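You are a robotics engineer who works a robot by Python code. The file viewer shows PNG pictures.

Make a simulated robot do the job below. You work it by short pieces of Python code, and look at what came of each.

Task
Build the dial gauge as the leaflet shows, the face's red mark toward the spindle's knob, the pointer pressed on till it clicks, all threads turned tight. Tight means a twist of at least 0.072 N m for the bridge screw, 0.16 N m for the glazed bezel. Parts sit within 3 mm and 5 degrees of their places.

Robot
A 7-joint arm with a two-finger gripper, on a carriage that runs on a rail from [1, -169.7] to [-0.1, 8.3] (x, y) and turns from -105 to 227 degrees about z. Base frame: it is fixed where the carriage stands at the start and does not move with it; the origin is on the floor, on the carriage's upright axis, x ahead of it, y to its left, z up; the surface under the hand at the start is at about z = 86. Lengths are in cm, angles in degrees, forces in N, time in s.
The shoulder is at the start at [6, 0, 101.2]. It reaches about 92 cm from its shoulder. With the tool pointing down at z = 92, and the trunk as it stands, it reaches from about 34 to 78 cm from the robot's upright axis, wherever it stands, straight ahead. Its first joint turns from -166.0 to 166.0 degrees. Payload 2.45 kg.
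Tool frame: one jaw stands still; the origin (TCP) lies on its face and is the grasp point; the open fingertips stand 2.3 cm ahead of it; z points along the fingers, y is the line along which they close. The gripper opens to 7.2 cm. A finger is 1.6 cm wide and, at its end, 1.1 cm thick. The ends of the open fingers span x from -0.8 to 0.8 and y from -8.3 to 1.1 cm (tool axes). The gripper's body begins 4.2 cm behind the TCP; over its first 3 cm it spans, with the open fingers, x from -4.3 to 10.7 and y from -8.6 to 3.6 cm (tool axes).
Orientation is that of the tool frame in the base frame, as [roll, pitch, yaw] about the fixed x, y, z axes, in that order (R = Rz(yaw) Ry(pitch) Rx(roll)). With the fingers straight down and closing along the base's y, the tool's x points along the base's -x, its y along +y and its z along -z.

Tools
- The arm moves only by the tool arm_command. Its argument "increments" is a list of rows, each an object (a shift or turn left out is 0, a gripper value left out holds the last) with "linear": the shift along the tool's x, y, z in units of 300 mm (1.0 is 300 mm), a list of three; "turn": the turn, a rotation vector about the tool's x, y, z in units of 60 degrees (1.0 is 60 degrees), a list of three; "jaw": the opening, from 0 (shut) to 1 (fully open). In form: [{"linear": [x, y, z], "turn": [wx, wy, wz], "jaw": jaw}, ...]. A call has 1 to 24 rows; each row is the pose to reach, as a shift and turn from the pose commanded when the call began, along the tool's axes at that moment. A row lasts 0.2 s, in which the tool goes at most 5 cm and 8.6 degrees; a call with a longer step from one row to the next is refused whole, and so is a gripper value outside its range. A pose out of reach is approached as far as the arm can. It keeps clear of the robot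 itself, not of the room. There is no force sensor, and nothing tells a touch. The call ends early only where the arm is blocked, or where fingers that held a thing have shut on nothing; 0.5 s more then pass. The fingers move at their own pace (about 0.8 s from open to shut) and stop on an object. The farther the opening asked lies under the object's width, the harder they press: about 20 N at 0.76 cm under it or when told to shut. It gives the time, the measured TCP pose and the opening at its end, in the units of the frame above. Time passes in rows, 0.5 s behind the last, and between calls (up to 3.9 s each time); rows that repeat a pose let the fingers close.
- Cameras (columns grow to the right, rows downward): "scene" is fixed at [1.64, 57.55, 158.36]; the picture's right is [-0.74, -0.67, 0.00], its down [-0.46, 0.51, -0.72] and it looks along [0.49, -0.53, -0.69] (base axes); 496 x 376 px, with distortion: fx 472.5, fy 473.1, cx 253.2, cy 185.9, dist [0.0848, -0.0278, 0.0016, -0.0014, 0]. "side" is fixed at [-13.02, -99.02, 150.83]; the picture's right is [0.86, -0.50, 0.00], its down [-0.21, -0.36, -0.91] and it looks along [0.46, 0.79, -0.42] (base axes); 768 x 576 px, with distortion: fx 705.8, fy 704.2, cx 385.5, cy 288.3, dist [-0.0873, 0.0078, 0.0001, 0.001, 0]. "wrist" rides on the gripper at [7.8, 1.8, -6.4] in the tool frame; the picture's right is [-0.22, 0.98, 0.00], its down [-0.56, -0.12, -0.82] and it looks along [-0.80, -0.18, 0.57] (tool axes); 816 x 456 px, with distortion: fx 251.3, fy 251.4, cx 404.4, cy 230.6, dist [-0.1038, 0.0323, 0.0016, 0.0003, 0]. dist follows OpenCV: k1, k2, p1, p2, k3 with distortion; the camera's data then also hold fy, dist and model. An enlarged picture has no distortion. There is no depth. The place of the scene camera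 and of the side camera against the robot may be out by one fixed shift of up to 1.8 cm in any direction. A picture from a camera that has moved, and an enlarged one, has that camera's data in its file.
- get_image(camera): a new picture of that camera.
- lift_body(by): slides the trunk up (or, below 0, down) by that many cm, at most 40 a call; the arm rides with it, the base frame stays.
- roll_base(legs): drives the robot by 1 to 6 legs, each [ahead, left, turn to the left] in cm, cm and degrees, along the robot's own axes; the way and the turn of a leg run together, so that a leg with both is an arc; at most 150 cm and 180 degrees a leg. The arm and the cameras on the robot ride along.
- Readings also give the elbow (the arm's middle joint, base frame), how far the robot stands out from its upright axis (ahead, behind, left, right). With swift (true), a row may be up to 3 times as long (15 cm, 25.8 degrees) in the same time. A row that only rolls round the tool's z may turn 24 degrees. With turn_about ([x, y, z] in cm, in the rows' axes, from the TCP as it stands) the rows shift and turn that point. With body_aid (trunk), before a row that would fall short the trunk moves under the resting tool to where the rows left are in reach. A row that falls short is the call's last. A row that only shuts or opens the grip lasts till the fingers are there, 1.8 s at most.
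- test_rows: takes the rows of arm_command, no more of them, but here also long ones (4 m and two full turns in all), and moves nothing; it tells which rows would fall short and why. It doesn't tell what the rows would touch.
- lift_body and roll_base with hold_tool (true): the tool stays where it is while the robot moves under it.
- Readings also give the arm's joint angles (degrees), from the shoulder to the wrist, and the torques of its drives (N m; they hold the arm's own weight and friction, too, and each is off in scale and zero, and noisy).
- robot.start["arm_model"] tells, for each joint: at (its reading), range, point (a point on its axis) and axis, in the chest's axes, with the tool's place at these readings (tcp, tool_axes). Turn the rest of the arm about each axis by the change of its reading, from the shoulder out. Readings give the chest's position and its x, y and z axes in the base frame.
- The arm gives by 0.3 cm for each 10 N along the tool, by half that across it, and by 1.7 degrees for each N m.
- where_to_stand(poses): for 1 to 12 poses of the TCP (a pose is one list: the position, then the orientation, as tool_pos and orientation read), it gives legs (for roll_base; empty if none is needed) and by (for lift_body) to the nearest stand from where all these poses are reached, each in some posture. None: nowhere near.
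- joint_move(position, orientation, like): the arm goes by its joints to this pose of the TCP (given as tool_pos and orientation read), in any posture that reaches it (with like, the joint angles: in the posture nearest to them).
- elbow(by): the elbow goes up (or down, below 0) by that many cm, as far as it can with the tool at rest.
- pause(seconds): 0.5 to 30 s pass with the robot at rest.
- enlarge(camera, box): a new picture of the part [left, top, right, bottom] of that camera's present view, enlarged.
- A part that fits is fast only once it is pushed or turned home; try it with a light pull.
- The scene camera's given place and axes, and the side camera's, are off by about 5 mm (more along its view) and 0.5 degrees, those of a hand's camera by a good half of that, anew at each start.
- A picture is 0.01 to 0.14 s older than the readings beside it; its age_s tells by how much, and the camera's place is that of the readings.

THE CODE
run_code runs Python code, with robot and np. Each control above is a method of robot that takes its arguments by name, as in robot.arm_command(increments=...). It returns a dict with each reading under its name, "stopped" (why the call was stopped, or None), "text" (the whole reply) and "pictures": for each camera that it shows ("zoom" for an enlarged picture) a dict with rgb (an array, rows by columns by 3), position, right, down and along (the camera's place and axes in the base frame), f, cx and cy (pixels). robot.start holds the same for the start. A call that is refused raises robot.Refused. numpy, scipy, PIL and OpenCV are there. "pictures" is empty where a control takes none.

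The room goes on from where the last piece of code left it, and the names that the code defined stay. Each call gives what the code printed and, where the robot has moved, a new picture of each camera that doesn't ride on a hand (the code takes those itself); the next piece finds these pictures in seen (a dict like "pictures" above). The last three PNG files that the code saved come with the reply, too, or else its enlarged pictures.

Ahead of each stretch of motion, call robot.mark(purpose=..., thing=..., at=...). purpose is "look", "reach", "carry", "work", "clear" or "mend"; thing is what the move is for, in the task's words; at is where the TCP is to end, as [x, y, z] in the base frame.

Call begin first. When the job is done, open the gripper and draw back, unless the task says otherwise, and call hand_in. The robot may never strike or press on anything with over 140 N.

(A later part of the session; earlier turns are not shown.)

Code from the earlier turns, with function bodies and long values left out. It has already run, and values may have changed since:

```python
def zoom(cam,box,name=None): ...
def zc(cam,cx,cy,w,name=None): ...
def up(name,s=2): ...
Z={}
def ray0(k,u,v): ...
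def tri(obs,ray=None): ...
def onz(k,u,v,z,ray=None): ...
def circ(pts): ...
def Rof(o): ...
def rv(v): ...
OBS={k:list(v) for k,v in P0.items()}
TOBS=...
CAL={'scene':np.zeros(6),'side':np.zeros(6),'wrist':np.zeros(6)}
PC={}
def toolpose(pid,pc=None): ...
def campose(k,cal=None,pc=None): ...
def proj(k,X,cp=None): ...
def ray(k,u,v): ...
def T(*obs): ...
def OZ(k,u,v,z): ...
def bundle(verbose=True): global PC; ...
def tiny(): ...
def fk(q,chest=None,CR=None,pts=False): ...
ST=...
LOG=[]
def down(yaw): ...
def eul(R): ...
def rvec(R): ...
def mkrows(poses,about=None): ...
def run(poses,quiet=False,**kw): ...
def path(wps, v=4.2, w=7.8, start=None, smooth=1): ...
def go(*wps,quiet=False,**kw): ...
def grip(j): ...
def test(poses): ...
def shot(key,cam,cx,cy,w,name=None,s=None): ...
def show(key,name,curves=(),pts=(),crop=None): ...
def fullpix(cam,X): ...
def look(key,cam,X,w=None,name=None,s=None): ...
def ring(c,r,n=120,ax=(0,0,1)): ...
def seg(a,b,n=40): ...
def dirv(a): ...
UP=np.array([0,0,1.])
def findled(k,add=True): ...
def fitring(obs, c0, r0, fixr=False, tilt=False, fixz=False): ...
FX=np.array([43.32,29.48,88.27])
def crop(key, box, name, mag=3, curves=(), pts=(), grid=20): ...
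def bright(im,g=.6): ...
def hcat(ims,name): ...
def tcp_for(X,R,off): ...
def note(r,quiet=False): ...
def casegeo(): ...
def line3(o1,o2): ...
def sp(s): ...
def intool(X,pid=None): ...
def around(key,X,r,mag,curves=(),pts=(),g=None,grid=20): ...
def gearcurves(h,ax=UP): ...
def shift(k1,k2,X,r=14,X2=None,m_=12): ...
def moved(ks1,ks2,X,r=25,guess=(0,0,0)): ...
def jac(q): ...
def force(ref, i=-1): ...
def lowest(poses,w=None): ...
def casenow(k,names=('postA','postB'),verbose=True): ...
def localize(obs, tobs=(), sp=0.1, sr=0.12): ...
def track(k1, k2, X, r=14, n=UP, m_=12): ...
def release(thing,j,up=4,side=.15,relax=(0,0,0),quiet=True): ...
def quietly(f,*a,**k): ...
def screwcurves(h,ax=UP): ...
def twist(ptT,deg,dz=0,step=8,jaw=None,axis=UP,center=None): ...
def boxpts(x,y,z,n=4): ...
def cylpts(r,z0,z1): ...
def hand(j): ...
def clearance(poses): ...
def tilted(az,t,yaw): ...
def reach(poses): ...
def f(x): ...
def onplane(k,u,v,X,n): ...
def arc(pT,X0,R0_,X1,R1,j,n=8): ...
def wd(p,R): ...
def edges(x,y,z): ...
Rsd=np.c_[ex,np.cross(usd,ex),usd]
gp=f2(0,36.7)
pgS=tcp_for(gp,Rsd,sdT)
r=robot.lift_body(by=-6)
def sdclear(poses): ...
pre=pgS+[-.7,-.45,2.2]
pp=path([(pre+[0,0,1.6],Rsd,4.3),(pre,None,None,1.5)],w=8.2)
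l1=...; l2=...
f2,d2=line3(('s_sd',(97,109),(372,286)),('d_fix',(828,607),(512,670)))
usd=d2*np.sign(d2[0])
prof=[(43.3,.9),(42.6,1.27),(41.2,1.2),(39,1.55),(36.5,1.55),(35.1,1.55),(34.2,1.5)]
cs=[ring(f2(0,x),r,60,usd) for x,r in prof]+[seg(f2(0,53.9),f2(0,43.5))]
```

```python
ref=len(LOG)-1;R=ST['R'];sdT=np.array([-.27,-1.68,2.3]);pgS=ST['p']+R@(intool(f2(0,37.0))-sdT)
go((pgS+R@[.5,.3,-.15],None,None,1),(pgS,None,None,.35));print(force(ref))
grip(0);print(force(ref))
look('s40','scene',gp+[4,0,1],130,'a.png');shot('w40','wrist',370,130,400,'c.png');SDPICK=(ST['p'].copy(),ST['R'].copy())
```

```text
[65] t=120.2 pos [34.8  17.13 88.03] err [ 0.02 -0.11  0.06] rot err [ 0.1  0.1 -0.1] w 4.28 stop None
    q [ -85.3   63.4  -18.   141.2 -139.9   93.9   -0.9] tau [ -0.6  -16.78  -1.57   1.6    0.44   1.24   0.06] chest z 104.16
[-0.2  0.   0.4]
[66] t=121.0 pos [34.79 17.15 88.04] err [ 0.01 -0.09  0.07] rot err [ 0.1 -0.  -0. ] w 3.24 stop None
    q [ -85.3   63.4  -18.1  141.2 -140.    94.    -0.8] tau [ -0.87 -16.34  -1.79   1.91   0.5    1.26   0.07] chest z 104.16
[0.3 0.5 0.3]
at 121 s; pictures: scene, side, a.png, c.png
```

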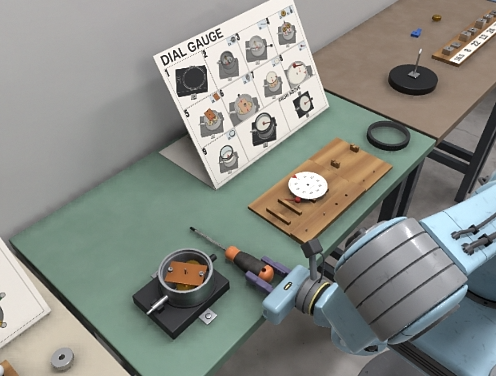

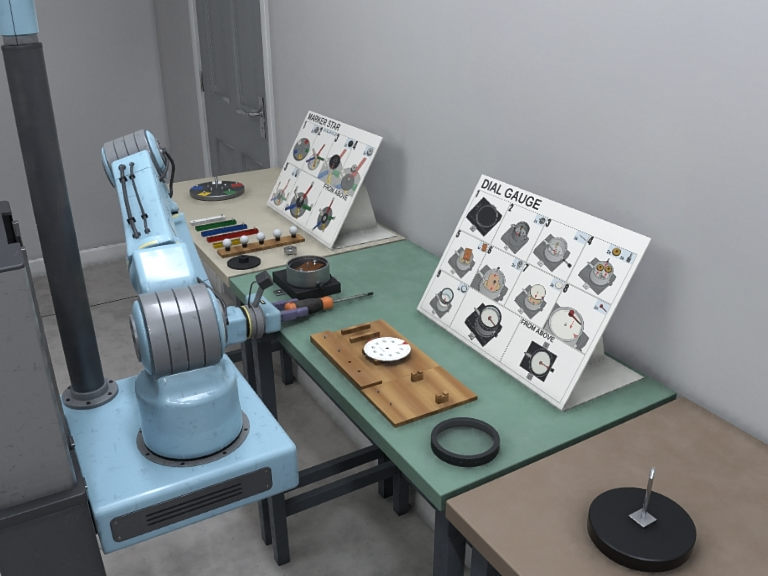

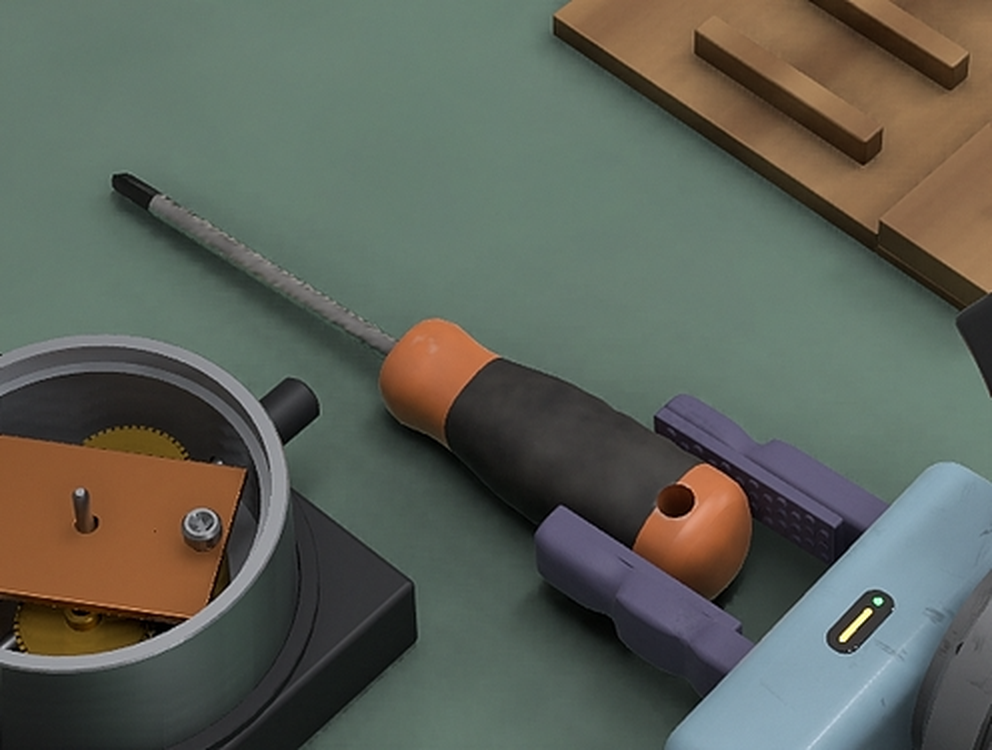

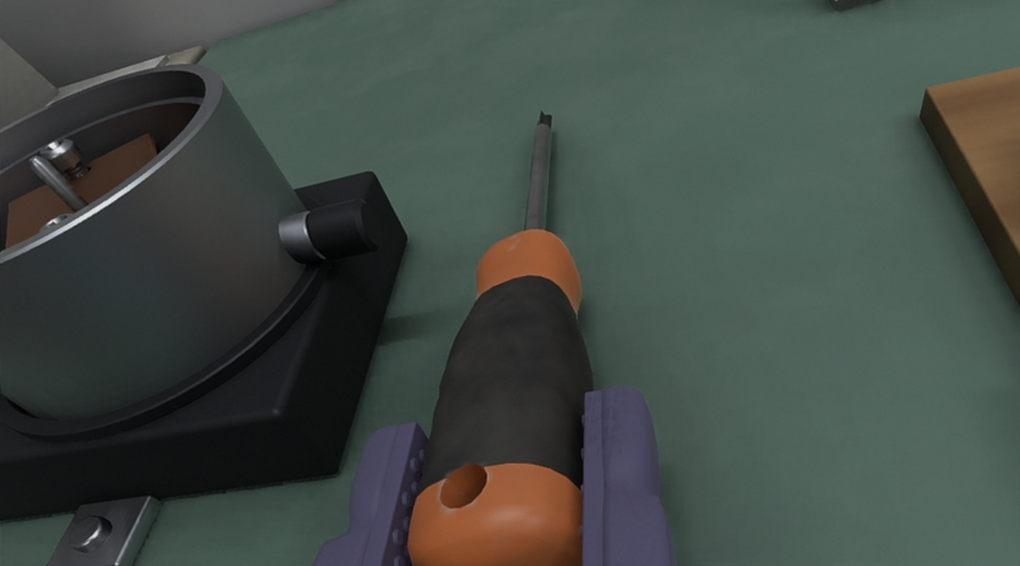

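```python
scB=T(('s38c',306.5,307),('d39',698,120))[0];scA=T(('s38c',679,359),('d39',586,191))[0];print(scA,scB)
tipT=np.array([-.27,-1.65,19.2]);R=ST['R'];p=ST['p'].copy();Rv=down(205)
p1=p+[1,0,3];X1=scB+UP*2.5
pp=path([(p+UP*.8,None,None,.8),(p1,None,None,2)]+arc(tipT,p1+R@tipT,R,p1+R@tipT+[0,1,5],rv(rvec(Rv@R.T)*.25)@R,None,2)+arc(tipT,p1+R@tipT+[0,1,5],rv(rvec(Rv@R.T)*.25)@R,X1,Rv,None,6)+[(tcp_for(scB+UP*1.0,Rv,tipT),None,None,1)],w=6)
print([round(float(wd(a,b)),1) for a,b,c in pp][:8],[(a+b@tipT).round(0).tolist() for a,b,c in pp][::2])
if reach(pp):
    robot.mark(purpose='carry',thing='screwdriver',at=pp[-1][0].tolist());run(pp)
    look('s41','scene',scB+UP*3,82);look('d41','side',scB+UP*7,128);look('w41','wrist',scB+UP*1,136)
    pc,Rc=toolpose(ST['pid']);tp=pc+Rc@tipT;cs=[seg(tp,tp+UP*10,30)]
    hcat([around('s41',scB+UP*1,80,3.5,cs,g=.6),around('d41',scB+UP*1,70,4,cs,g=.6),around('w41',scB+UP*1,70,4,cs,g=.6)],'a.png')
    hcat([crop('s41',(250,0,850,750),None,.8,cs,grid=50),crop('d41',(350,0,750,864),None,.7,cs,grid=50)],'b.png')
```

```text
[41.066 28.01  91.785] [45.599 30.91  91.782]
[32.1, 31.7, 30.8, 29.4, 29.0, 29.7, 31.3, 33.4] [[54.0, 19.0, 87.0], [55.0, 20.0, 90.0], [55.0, 20.0, 93.0], [55.0, 21.0, 94.0], [53.0, 23.0, 94.0], [51.0, 25.0, 94.0], [50.0, 26.0, 94.0], [48.0, 28.0, 94.0], [46.0, 30.0, 94.0], [46.0, 31.0, 93.0]]
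20 would fall short: row 5 (row 5: joint 4 at its end (1 is at the shoulder); short by 1.1 cm and 2.0 degrees; another posture of the arm reaches the last pose; with body_aid the robot looks for a place from which the rows are in reach)
at 121 s; pictures: scene, side
```

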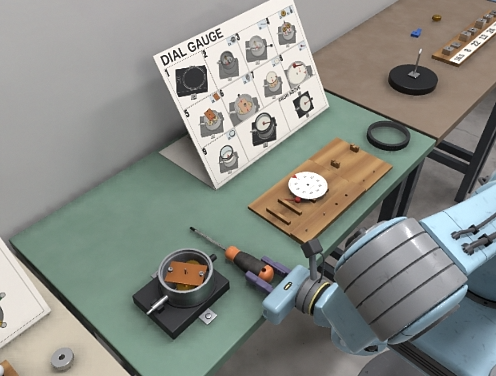

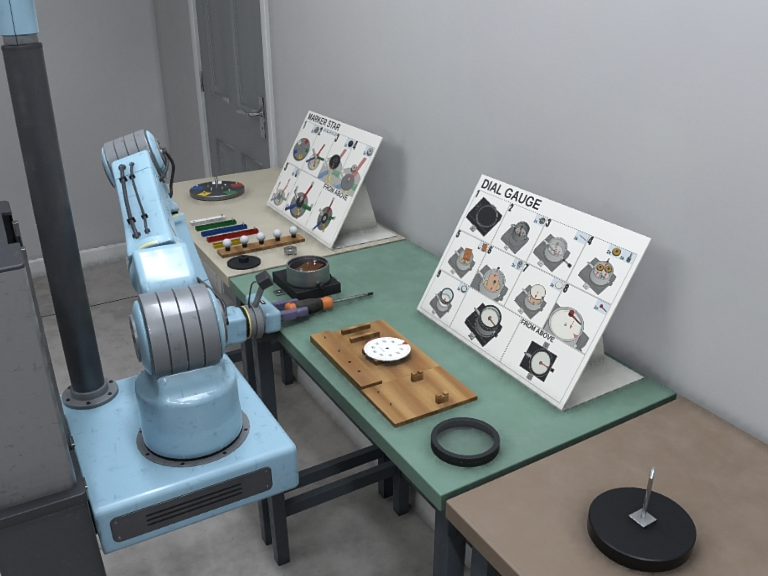

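```python
p1=p+[1.3,.8,3.2];Xm=p1+R@tipT+[1,2.5,5];Rm=rv(rvec(Rv@R.T)*.25)@R
pp=path([(p+UP*1.2,None,None,1),(p+[.3,.5,2.6],None,None,2),(p1,None,None,2)]+arc(tipT,p1+R@tipT,R,Xm,Rm,None,2)+arc(tipT,Xm,Rm,X1,Rv,None,6)+[(tcp_for(scB+UP*1.0,Rv,tipT),None,None,1)],w=6)
print([round(float(wd(a,b)),1) for a,b,c in pp][:8]);clearance([(a,b,3.2) for a,b,c in pp])
if reach(pp):
    robot.mark(purpose='carry',thing='screwdriver',at=pp[-1][0].tolist());run(pp)
    look('s41','scene',scB+UP*3,82);look('d41','side',scB+UP*7,128);look('w41','wrist',scB+UP*1,136)
    pc,Rc=toolpose(ST['pid']);tp=pc+Rc@tipT;cs=[seg(tp,tp+UP*10,30)]
    hcat([around('s41',scB+UP*1,80,3.5,cs,g=.6),around('d41',scB+UP*1,70,4,cs,g=.6),around('w41',scB+UP*1,70,4,cs,g=.6)],'a.png')
    hcat([crop('s41',(250,0,850,750),None,.8,cs,grid=50),crop('d41',(350,0,750,864),None,.7,cs,grid=50)],'b.png')
```

```text
[32.1, 31.8, 31.9, 31.2, 30.7, 31.3, 32.8, 34.4]
clearance {('fing', 'table'): 1.48, ('body', 'table'): 0.38, ('box', 'table'): 1.05, ('fing', 'fixture'): 2.11, ('flange', 'table'): 2.18}
21 every row is in reach
[67] t=125.8 pos [ 46.5   29.5  111.93] err [-0.04 -0.03 -0.05] rot err [-0.2  0.1  0. ] w 3.24 stop None
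    q [ -24.    35.4   35.1   76.5  -46.3   88.6 -171.6] tau [ -0.52 -19.71   4.73  -7.7    0.14   0.09  -0.1 ] chest z 104.16
at 126 s; pictures: scene, side, a.png, b.png
```

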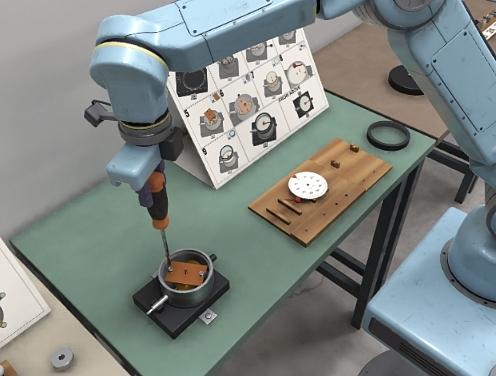

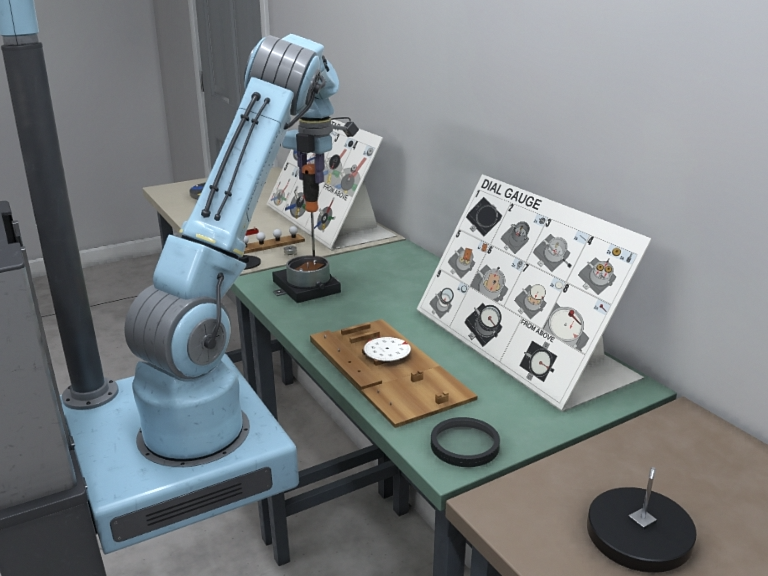

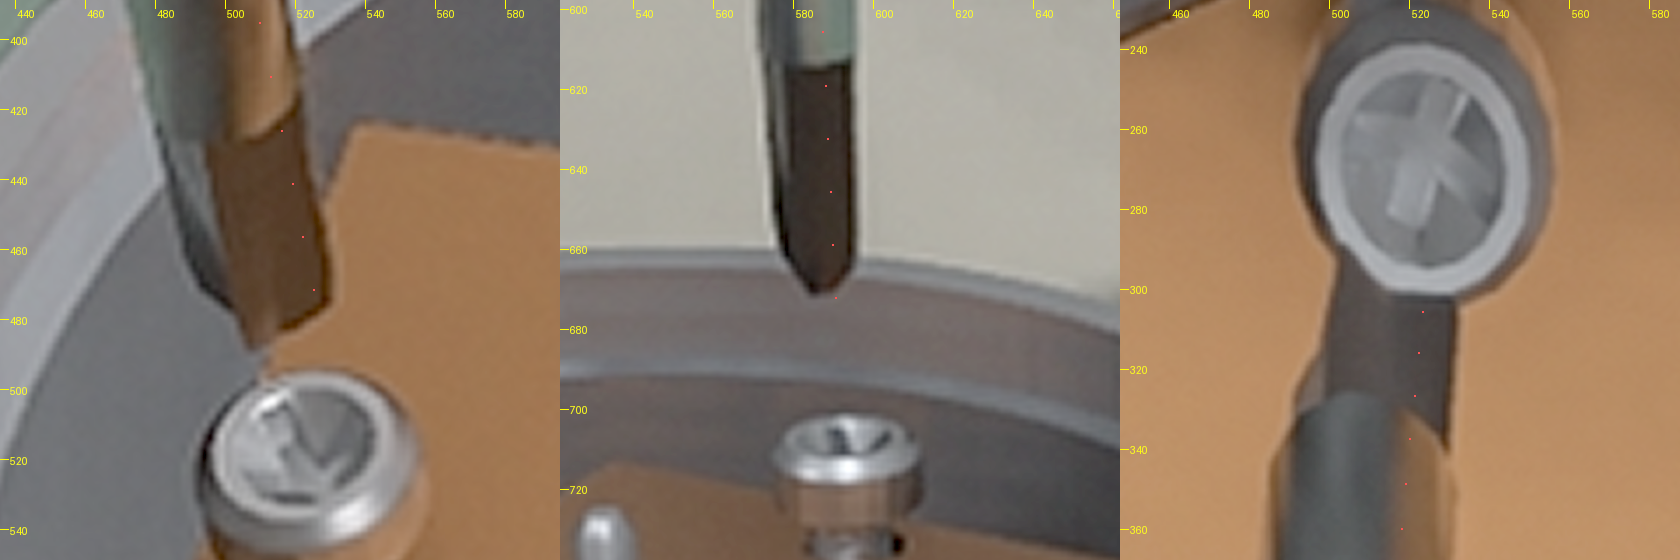

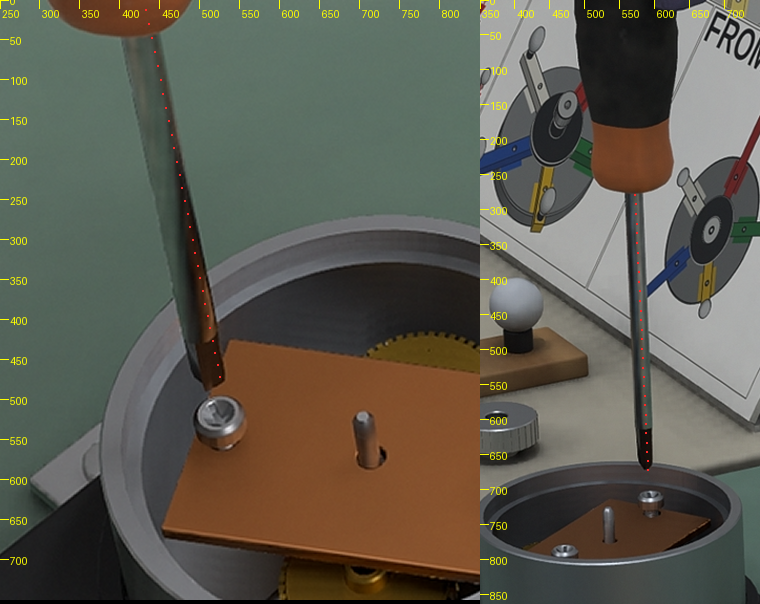

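```python
scB=T(('s41',520,515.5),('d41',592.5,707))[0];print(scB)
localize([('w41',scB,523,269.5)])
b0,e=T(('s41',500,419),('d41',583.5,611.5));print(b0,e,T(('s41',500,419),('d41',583.5,611.5),('w41',509,350)))
def edgesrow(k,v,u0,u1):
    z=Z[k];s=z['s'];row=z['rgb'][int(round((v+.5)/s-.5))].astype(float);a=int(u0/s);b=int(u1/s);seg_=row[a:b]
    dl=np.linalg.norm(seg_-seg_[:2].mean(0),axis=1);dr=np.linalg.norm(seg_-seg_[-2:].mean(0),axis=1)
    return (a+np.argmax(dl>22))*s-.5,(b-np.argmax(dr[::-1]>22))*s-.5
apex=OZ('d41',587,671,92.8);print(apex)
for a,b in (((530,248),(517,283)),((505,257),(541,280))):
    d=OZ('w41',*a,91.7)-OZ('w41',*b,91.7);print('arm',np.degrees(np.arctan2(d[1],d[0]))%90)
for uv in ((490,470),(507,489),(529,475)):
    for zz in (92.85,93.05):
        d=OZ('s41',*uv,zz)-b0;print('blade',zz,np.degrees(np.arctan2(d[1],d[0])).round(),np.linalg.norm(d[:2]).round(2))
cs=[seg(b0-UP*1.5,b0+UP*9,30)]
hcat([bright(crop('s_gear',(605,290,705,380),None,4),.5),bright(crop('w6',(140,440,230,510),None,4),.5),bright(crop('w1',(0,395,80,455),None,4),.5),bright(crop('d_fix',(815,570,895,630),None,4),.5)],'a.png')
hcat([crop('s41',(380,20,480,120),None,4,cs),crop('d41',(530,240,610,320),None,5,cs),bright(crop('w40',(520,100,570,150),None,8),.5)],'b.png')
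```

```text
[45.609 30.979 91.76 ]
loc [ 0.015  0.081 -0.006  0.041 -0.008 -0.002] res [-0.1 -0. ] vs cmd [-0.026  0.053 -0.058]
[45.497 31.07  94.212] [0.029, 0.029] (array([45.507, 31.059, 94.205]), [0.034, 0.029, 0.02])
[45.415 30.79  92.8  ]
arm 75.71371622617717
arm 73.4225277963055
blade 92.85 20.0 0.34
blade 93.05 47.0 0.27
blade 92.85 123.0 0.2
blade 93.05 134.0 0.35
blade 92.85 -128.0 0.25
blade 93.05 -159.0 0.31
at 126 s; pictures: a.png, b.png
```

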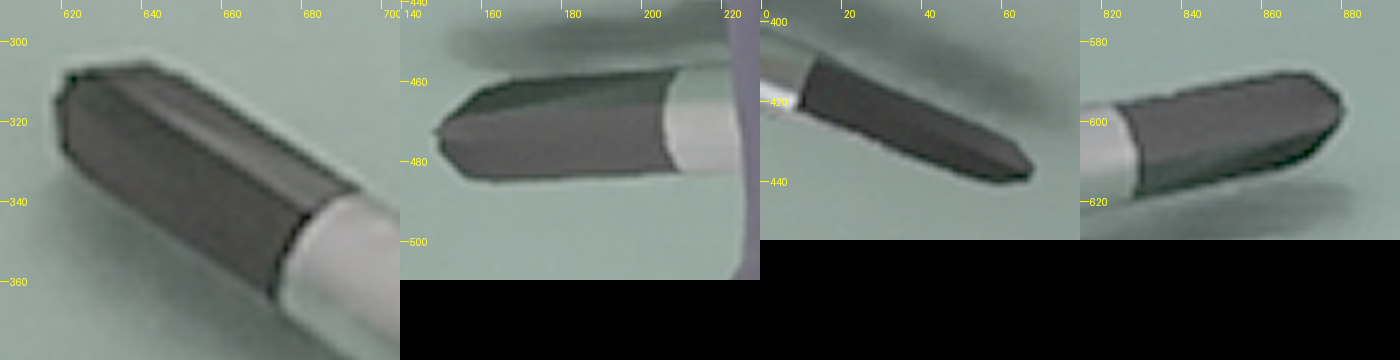

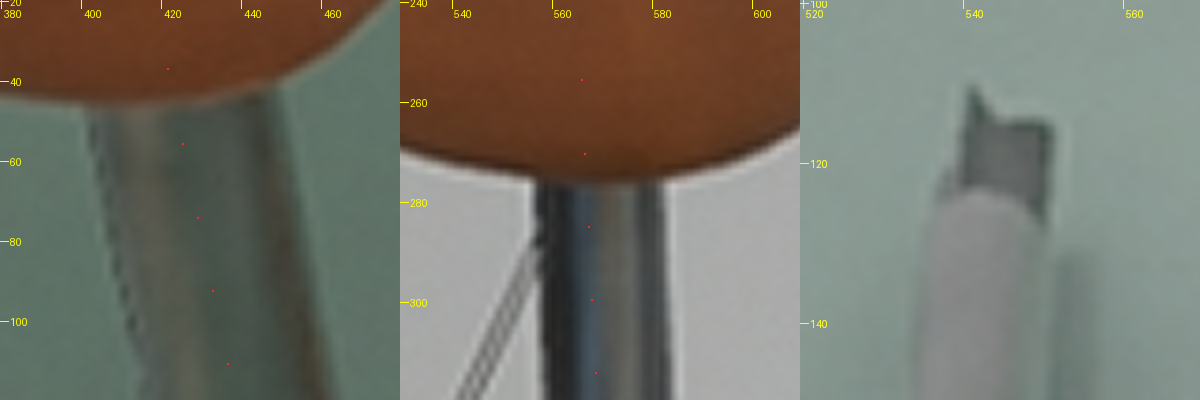

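```python
b0=np.array([45.5,31.065,94.21]);b0T=intool(b0);tipT=intool(b0-UP*1.48);print(tipT)
terr=b0-UP*1.48-(ST['p']+ST['R']@tipT);print('tip err vs cmd',terr)
def roll(deg,dz=0,step=22,shift_=(0,0,0),pre=(),post=(),about=None,quiet=False):
    # roll about the held axis (tool z through `about`); deg>0 is clockwise from above; pre/post: extra heights (cm, up) as rows
    about=np.r_[(tipT if about is None else about)[:2],0];n=max(1,int(np.ceil(abs(deg)/step)));R=ST['R'];c=ST['p']+R@about;sh=np.array(shift_,float)
    z0=pre[-1] if len(pre) else 0
    L=[(0,UP*z) for z in pre]+[(deg*s,UP*(z0+dz*s)+sh*s) for s in np.arange(1,n+1)/n]+[(deg,UP*(z0+dz+z)+sh) for z in post]
    rows=[{'linear':(R.T@d/30).tolist(),'turn':[0,0,a/60]} for a,d in L]
    r=robot.arm_command(increments=rows,turn_about=about.tolist())
    ST['R']=R@rv([0,0,deg]);ST['p']=c+L[-1][1]-ST['R']@about;note(r,quiet)
    if r['stopped']: print(r['text']);raise RuntimeError('stopped')
robot.mark(purpose='work',thing='far bridge screw',at=tcp_for(scB-UP*.3,down(149.5),tipT).tolist())
d=scB-b0;roll(55.5,-.7,14,[d[0],d[1],0])
NS=[41]
def tipcheck(sc,img=True):
    NS[0]+=1;ks,kd,kw=['%s%d'%(c,NS[0]) for c in 'sdw']
    look(ks,'scene',sc+UP*3,82);look(kd,'side',sc+UP*7,128);look(kw,'wrist',sc+UP*.5,136)
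    g=ST['p']+ST['R']@b0T+terr;cs=[ring(g,.3,16),ring(sc,.36,16),seg(g-UP*1.48,g,5)]
    if img: hcat([around(ks,sc+UP*.8,70,3.5,cs,g=.6),around(kd,sc+UP*.8,55,4.45,cs,g=.6),around(kw,sc+UP*.3,70,3.5,g=.6)],'a.png')
    return ks,kd,kw,g
print(tipcheck(scB))
```

```text
[-0.234 -1.796 19.193]
tip err vs cmd [-0.07   0.008 -0.059]
Traceback (most recent call last):
  File "code83", line 14, in <module>
    d=scB-b0;roll(55.5,-.7,14,[d[0],d[1],0])
             ~~~~^^^^^^^^^^^^^^^^^^^^^^^^^^^
  File "code83", line 10, in roll
    r=robot.arm_command(increments=rows,turn_about=about.tolist())
Refused: row 1 steps farther than a row can; nothing moved
at 126 s; pictures: scene, side
```

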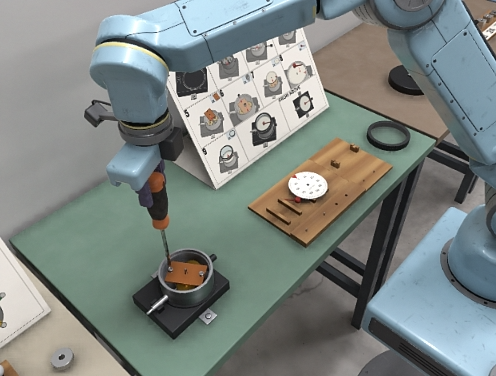

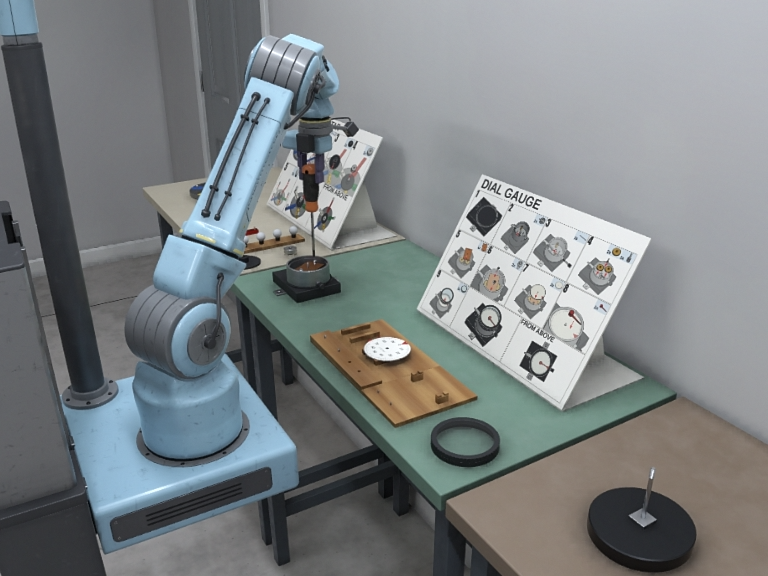

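```python
roll(55.5,-.7,8.3,[d[0],d[1],0])
NS=[41]
def tipcheck(sc,img=True,name='a.png'):
    NS[0]+=1;ks,kd,kw=['%s%d'%(c,NS[0]) for c in 'sdw']
    look(ks,'scene',sc+UP*3,82);look(kd,'side',sc+UP*7,128);look(kw,'wrist',sc+UP*.5,136)
    g=ST['p']+ST['R']@b0T+terr;cs=[ring(g,.3,16),ring(sc,.36,16),seg(g-UP*1.48,g,5)]
    if img: hcat([around(ks,sc+UP*.8,70,3.5,cs,g=.6),around(kd,sc+UP*.8,55,4.45,cs,g=.6),around(kw,sc+UP*.3,70,3.5,g=.6)],name)
    return ks,kd,kw,g
print(tipcheck(scB))
```

```text
[68] t=127.7 pos [ 45.05  29.39 111.11] err [ 0.08  0.09 -0.17] rot err [-0.4  0.   0.3] w 3.24 stop None
    q [ -29.9   32.1   24.9   80.6  -38.2   84.  -117.8] tau [ -0.59 -19.34   4.24  -8.1   -0.04   0.08  -0.19] chest z 104.16
('s42', 'd42', 'w42', array([45.605, 30.979, 93.51 ]))
at 128 s; pictures: scene, side, a.png
```

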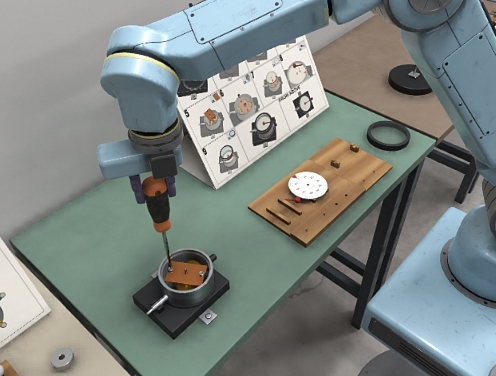

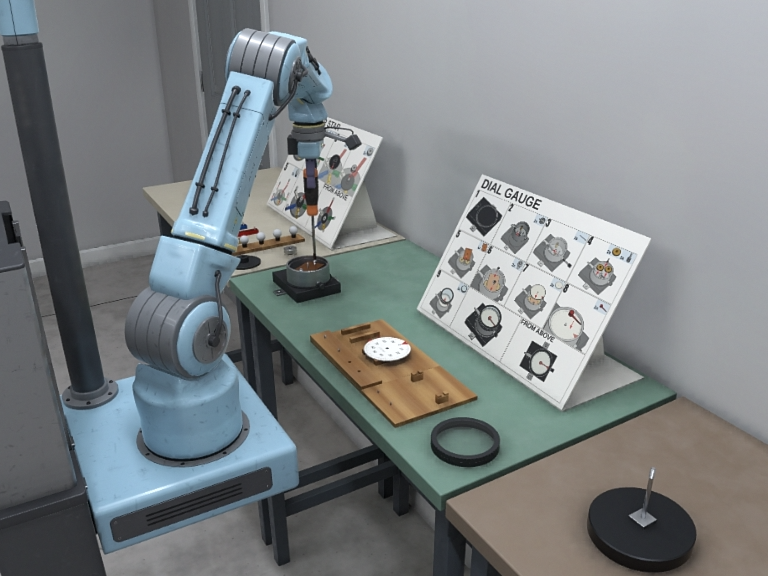

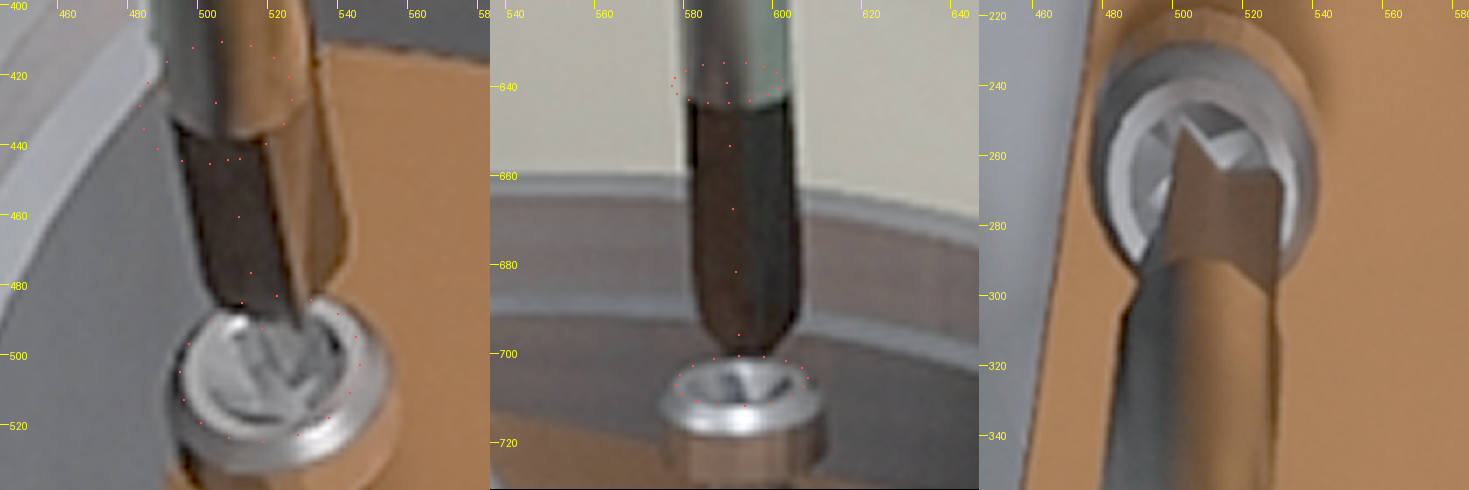

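```python
b,e=T(('s42',511,421),('d42',592,641));print(b,e,b-scB)
ref=len(LOG)-1;p=ST['p']+np.r_[(scB-b)[:2],0]
go((p-UP*.1,None,None,.12),(p-UP*.7,None,None,.2));print(force(ref))
print(tipcheck(scB))
```

```text
[45.62  30.855 93.523] [0.009, 0.009] [ 0.01  -0.124  1.763]
[69] t=128.9 pos [ 44.84  29.47 110.84] err [-0.12  0.04  0.26] rot err [-0.3  0.1 -0.2] w 3.24 stop None
    q [ -30.    32.3   24.9   81.   -38.    83.  -116.8] tau [ -0.99 -16.76   3.37  -7.46  -0.18  -0.16  -0.19] chest z 104.17
[-1.6 -1.2  4.3]
('s43', 'd43', 'w43', array([45.594, 31.103, 92.81 ]))
at 129 s; pictures: scene, side, a.png
```

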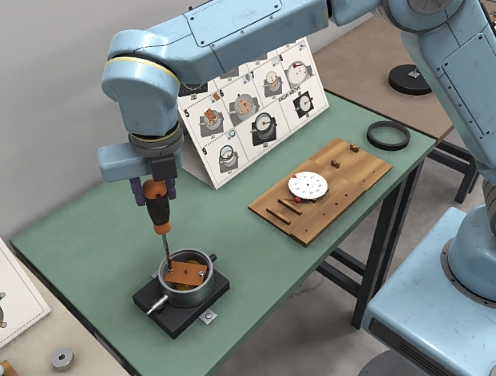

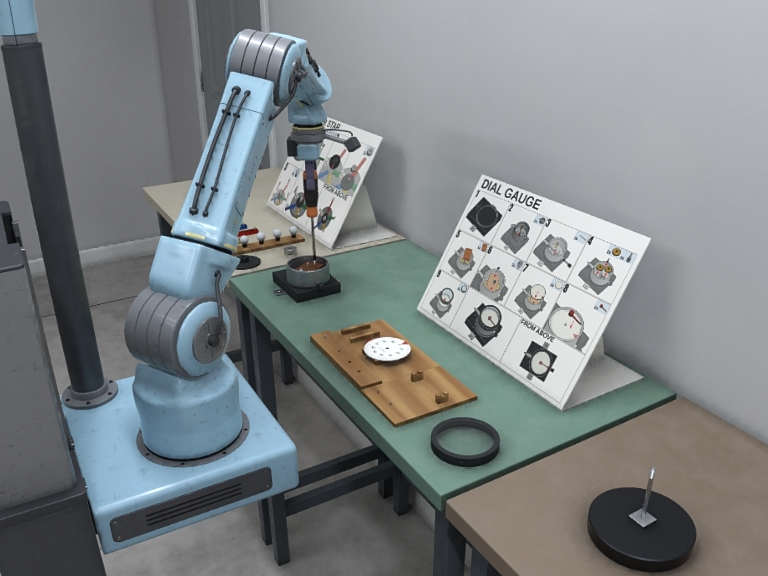

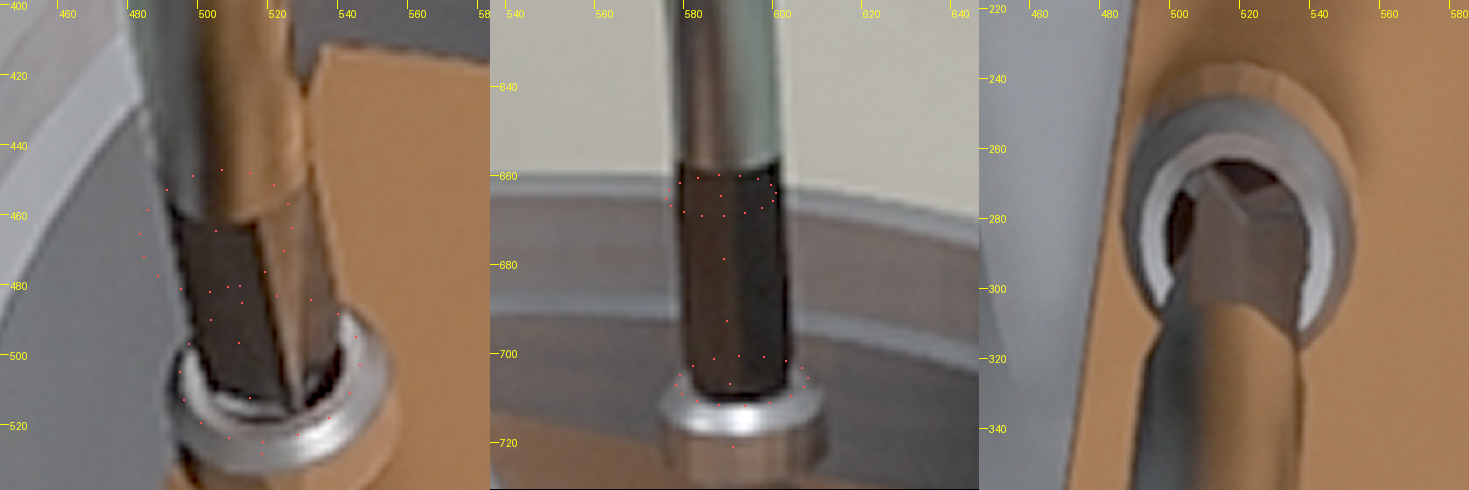

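```python
try:
    roll(135,0,15);STEP=15
except robot.Refused as ex:
    print(ex);roll(135,0,8.5);STEP=8.5
print(force(ref));print(tipcheck(scB))
def headz(k1,k2,sc):
    d,mx=shift(k1,k2,sc-UP*.3+dirv(246)*.4,7,m_=9);print('head moved (cm right, down)',(d*[.0237,.0256]).round(3),round(mx,2))
headz('d42','d44',scB)
```

```text
row 1 steps farther than a row can; nothing moved
[70] t=132.5 pos [ 44.97  32.8  110.79] err [-0.02  0.03  0.21] rot err [-0.5 -0.1  0.1] w 3.24 stop None
    q [-50.   34.2  -3.6  74.5 -23.   85.    7.3] tau [ -1.03 -17.49   1.06  -6.94  -0.03   0.17  -0.19] chest z 104.16
[-0.4  1.8  2.9]
('s44', 'd44', 'w44', array([45.603, 31.105, 92.81 ]))
head moved (cm right, down) [0.009 0.029] 0.99
at 132 s; pictures: scene, side, a.png
```

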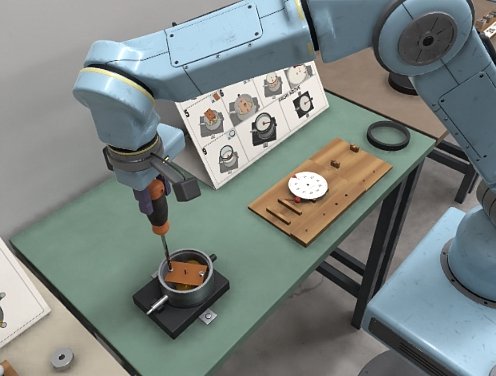

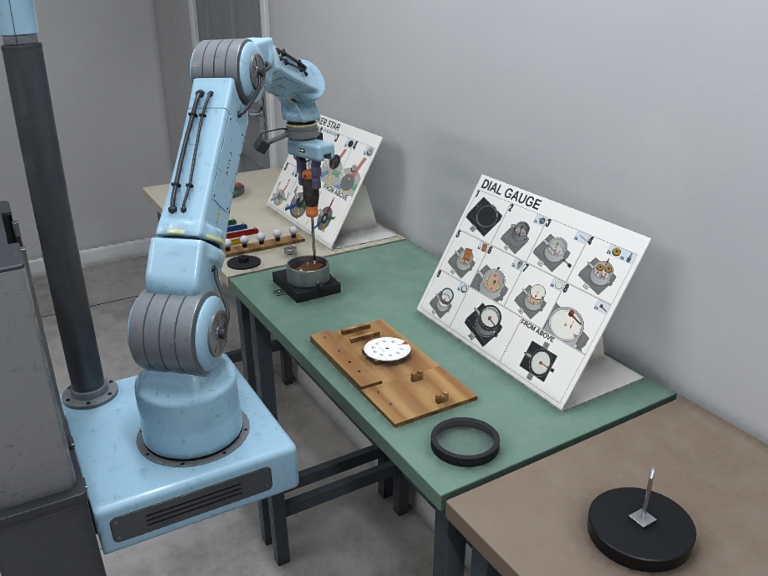

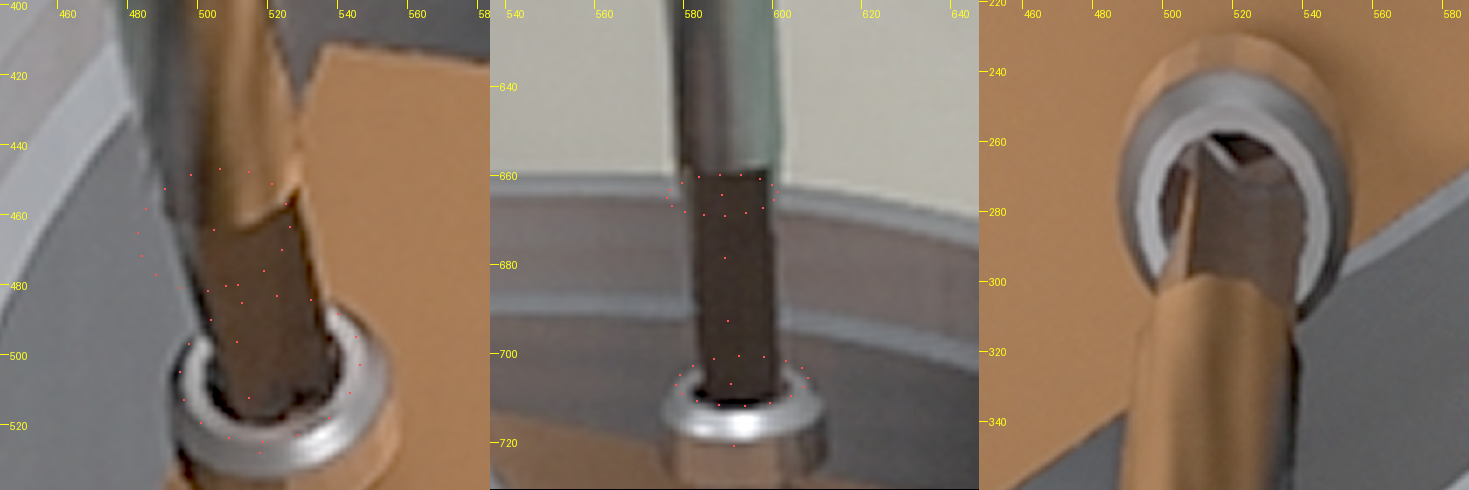

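```python
def roll(deg,dz=0,step=8.5,shift_=(0,0,0),pre=(),post=(),about=None,quiet=False,dry=False):
    about=np.r_[(tipT if about is None else about)[:2],0];n=max(1,int(np.ceil(abs(deg)/step)));R=ST['R'];c=ST['p']+R@about;sh=np.array(shift_,float)
    z0=pre[-1] if len(pre) else 0
    L=[(0,UP*z) for z in pre]+[(deg*s,UP*(z0+dz*s)+sh*s) for s in np.arange(1,n+1)/n]+[(deg,UP*(z0+dz+z)+sh) for z in post]
    P=[(c+d-R@rv([0,0,a])@about,R@rv([0,0,a]),None) for a,d in L]
    if dry: return P
    m=int(np.ceil(len(P)/24));sz=int(np.ceil(len(P)/m));a0=0
    for i in range(0,len(P),sz):
        rows=mkrows(P[i:i+sz])
        for row,(a,d) in zip(rows,L[i:i+sz]): row['turn']=[0,0,(a-a0)/60]
        r=robot.arm_command(increments=rows);a0=a;ST['p'],ST['R']=P[i:i+sz][-1][:2];note(r,quiet)
        if r['stopped']: print(r['text']);raise RuntimeError('stopped')
if reach(roll(169.5,-.06,dry=True)):
    roll(169.5,-.06);ks=tipcheck(scB,name='a.png');headz('d42',ks[1],scB)
    roll(-360,0,pre=(.35,.75));ks=tipcheck(scB,name='b.png');print(ks)
```

```text
20 every row is in reach
[71] t=136.8 pos [ 46.63  29.61 110.67] err [-0.01  0.04  0.15] rot err [-0.1 -0.4 -0. ] w 3.24 stop None
    q [-72.4  40.1 -49.7  78.    3.6  89.8 150.5] tau [ -1.35 -16.77  -2.    -6.18   0.19   0.41  -0.11] chest z 104.12
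head moved (cm right, down) [0.    0.048] 0.98
[72] t=141.9 pos [ 44.94  32.68 111.2 ] err [ 0.13 -0.01 -0.07] rot err [-0.2  0.   0.3] w 3.24 stop None
    q [-48.8  33.8  -1.8  74.3 -24.1  85.9   1. ] tau [ -0.55 -20.5    1.68  -8.34  -0.27   0.3   -0.16] chest z 104.12
[73] t=146.7 pos [ 46.61  29.49 111.1 ] err [-0.03 -0.08 -0.17] rot err [0.1 0.3 0.1] w 3.24 stop None
    q [ -23.4   36.    35.6   77.3  -46.1   87.2 -170.9] tau [ -0.91 -19.83   5.05  -7.9    0.07   0.11  -0.1 ] chest z 104.18
('s46', 'd46', 'w46', array([45.596, 31.099, 93.5  ]))
at 147 s; pictures: scene, side, a.png, b.png
```

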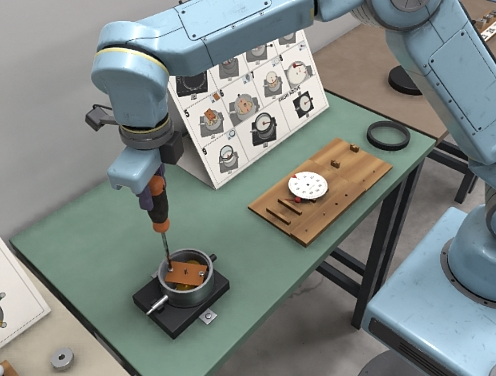

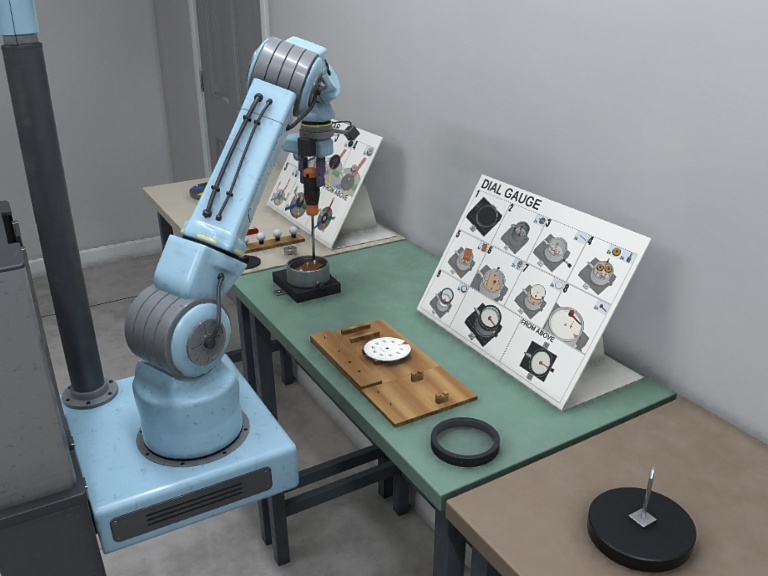

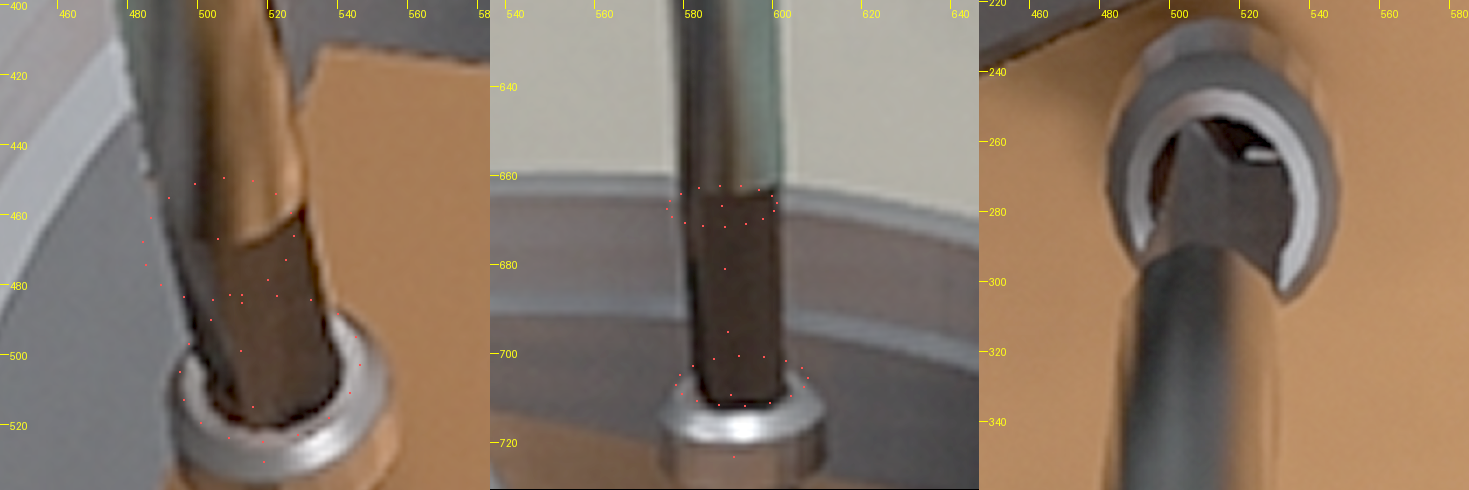

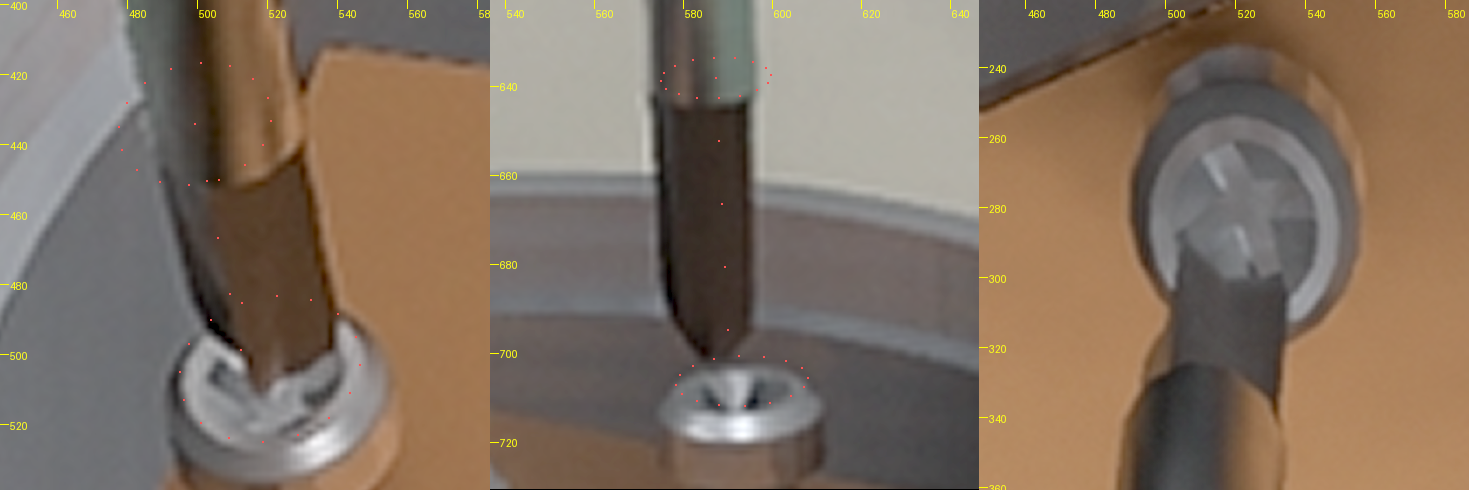

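```python
b46,e=T(('s46',508,435),('d46',584,641));sc=T(('s46',520.5,507),('d46',591,708.5))[0];print(b46,e,sc,b46-sc)
def engage(b,sc,press=.3):
    # b: the bit's collar now; the collar stands 1.35 over the head's top when the bit is in
    p=ST['p']+np.r_[(sc-b)[:2],0];dz=b[2]-sc[2]-1.35+press
    go((p-UP*.08,None,None,.16),(p-UP*dz,None,None,.25),quiet=True)
ref=len(LOG)-1;engage(b46,sc);print(force(ref))
roll(360,-.07);ks=tipcheck(scB,name='a.png');headz('d42',ks[1],scB)
hcat([around(k,scB-UP*.4,30,8,g=.6,grid=10) for k in ('d42','d46',ks[1])],'b.png')
```

```text
[45.487 31.027 93.491] [0.009, 0.009] [45.58  31.002 91.719] [-0.093  0.025  1.771]
[ 0.1 -0.2  4.3]
[75] t=152.7 pos [ 44.95  32.61 110.6 ] err [ 0.05 -0.05  0.09] rot err [-0.5 -0.1 -0.2] w 3.24 stop None
    q [-49.   34.   -1.9  75.1 -23.7  84.5   2.2] tau [ -0.93 -18.58   1.27  -6.91  -0.01  -0.14  -0.12] chest z 104.18
[76] t=157.3 pos [ 46.75  29.4  110.49] err [ 0.02 -0.14  0.01] rot err [ 0.   0.1 -0. ] w 3.24 stop None
    q [-72.3  40.5 -50.4  78.    4.5  90.3 149.5] tau [ -1.45 -18.    -2.55  -6.01   0.2    0.25  -0.1 ] chest z 104.32
head moved (cm right, down) [0.    0.115] 0.98
at 157 s; pictures: scene, side, a.png, b.png
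```

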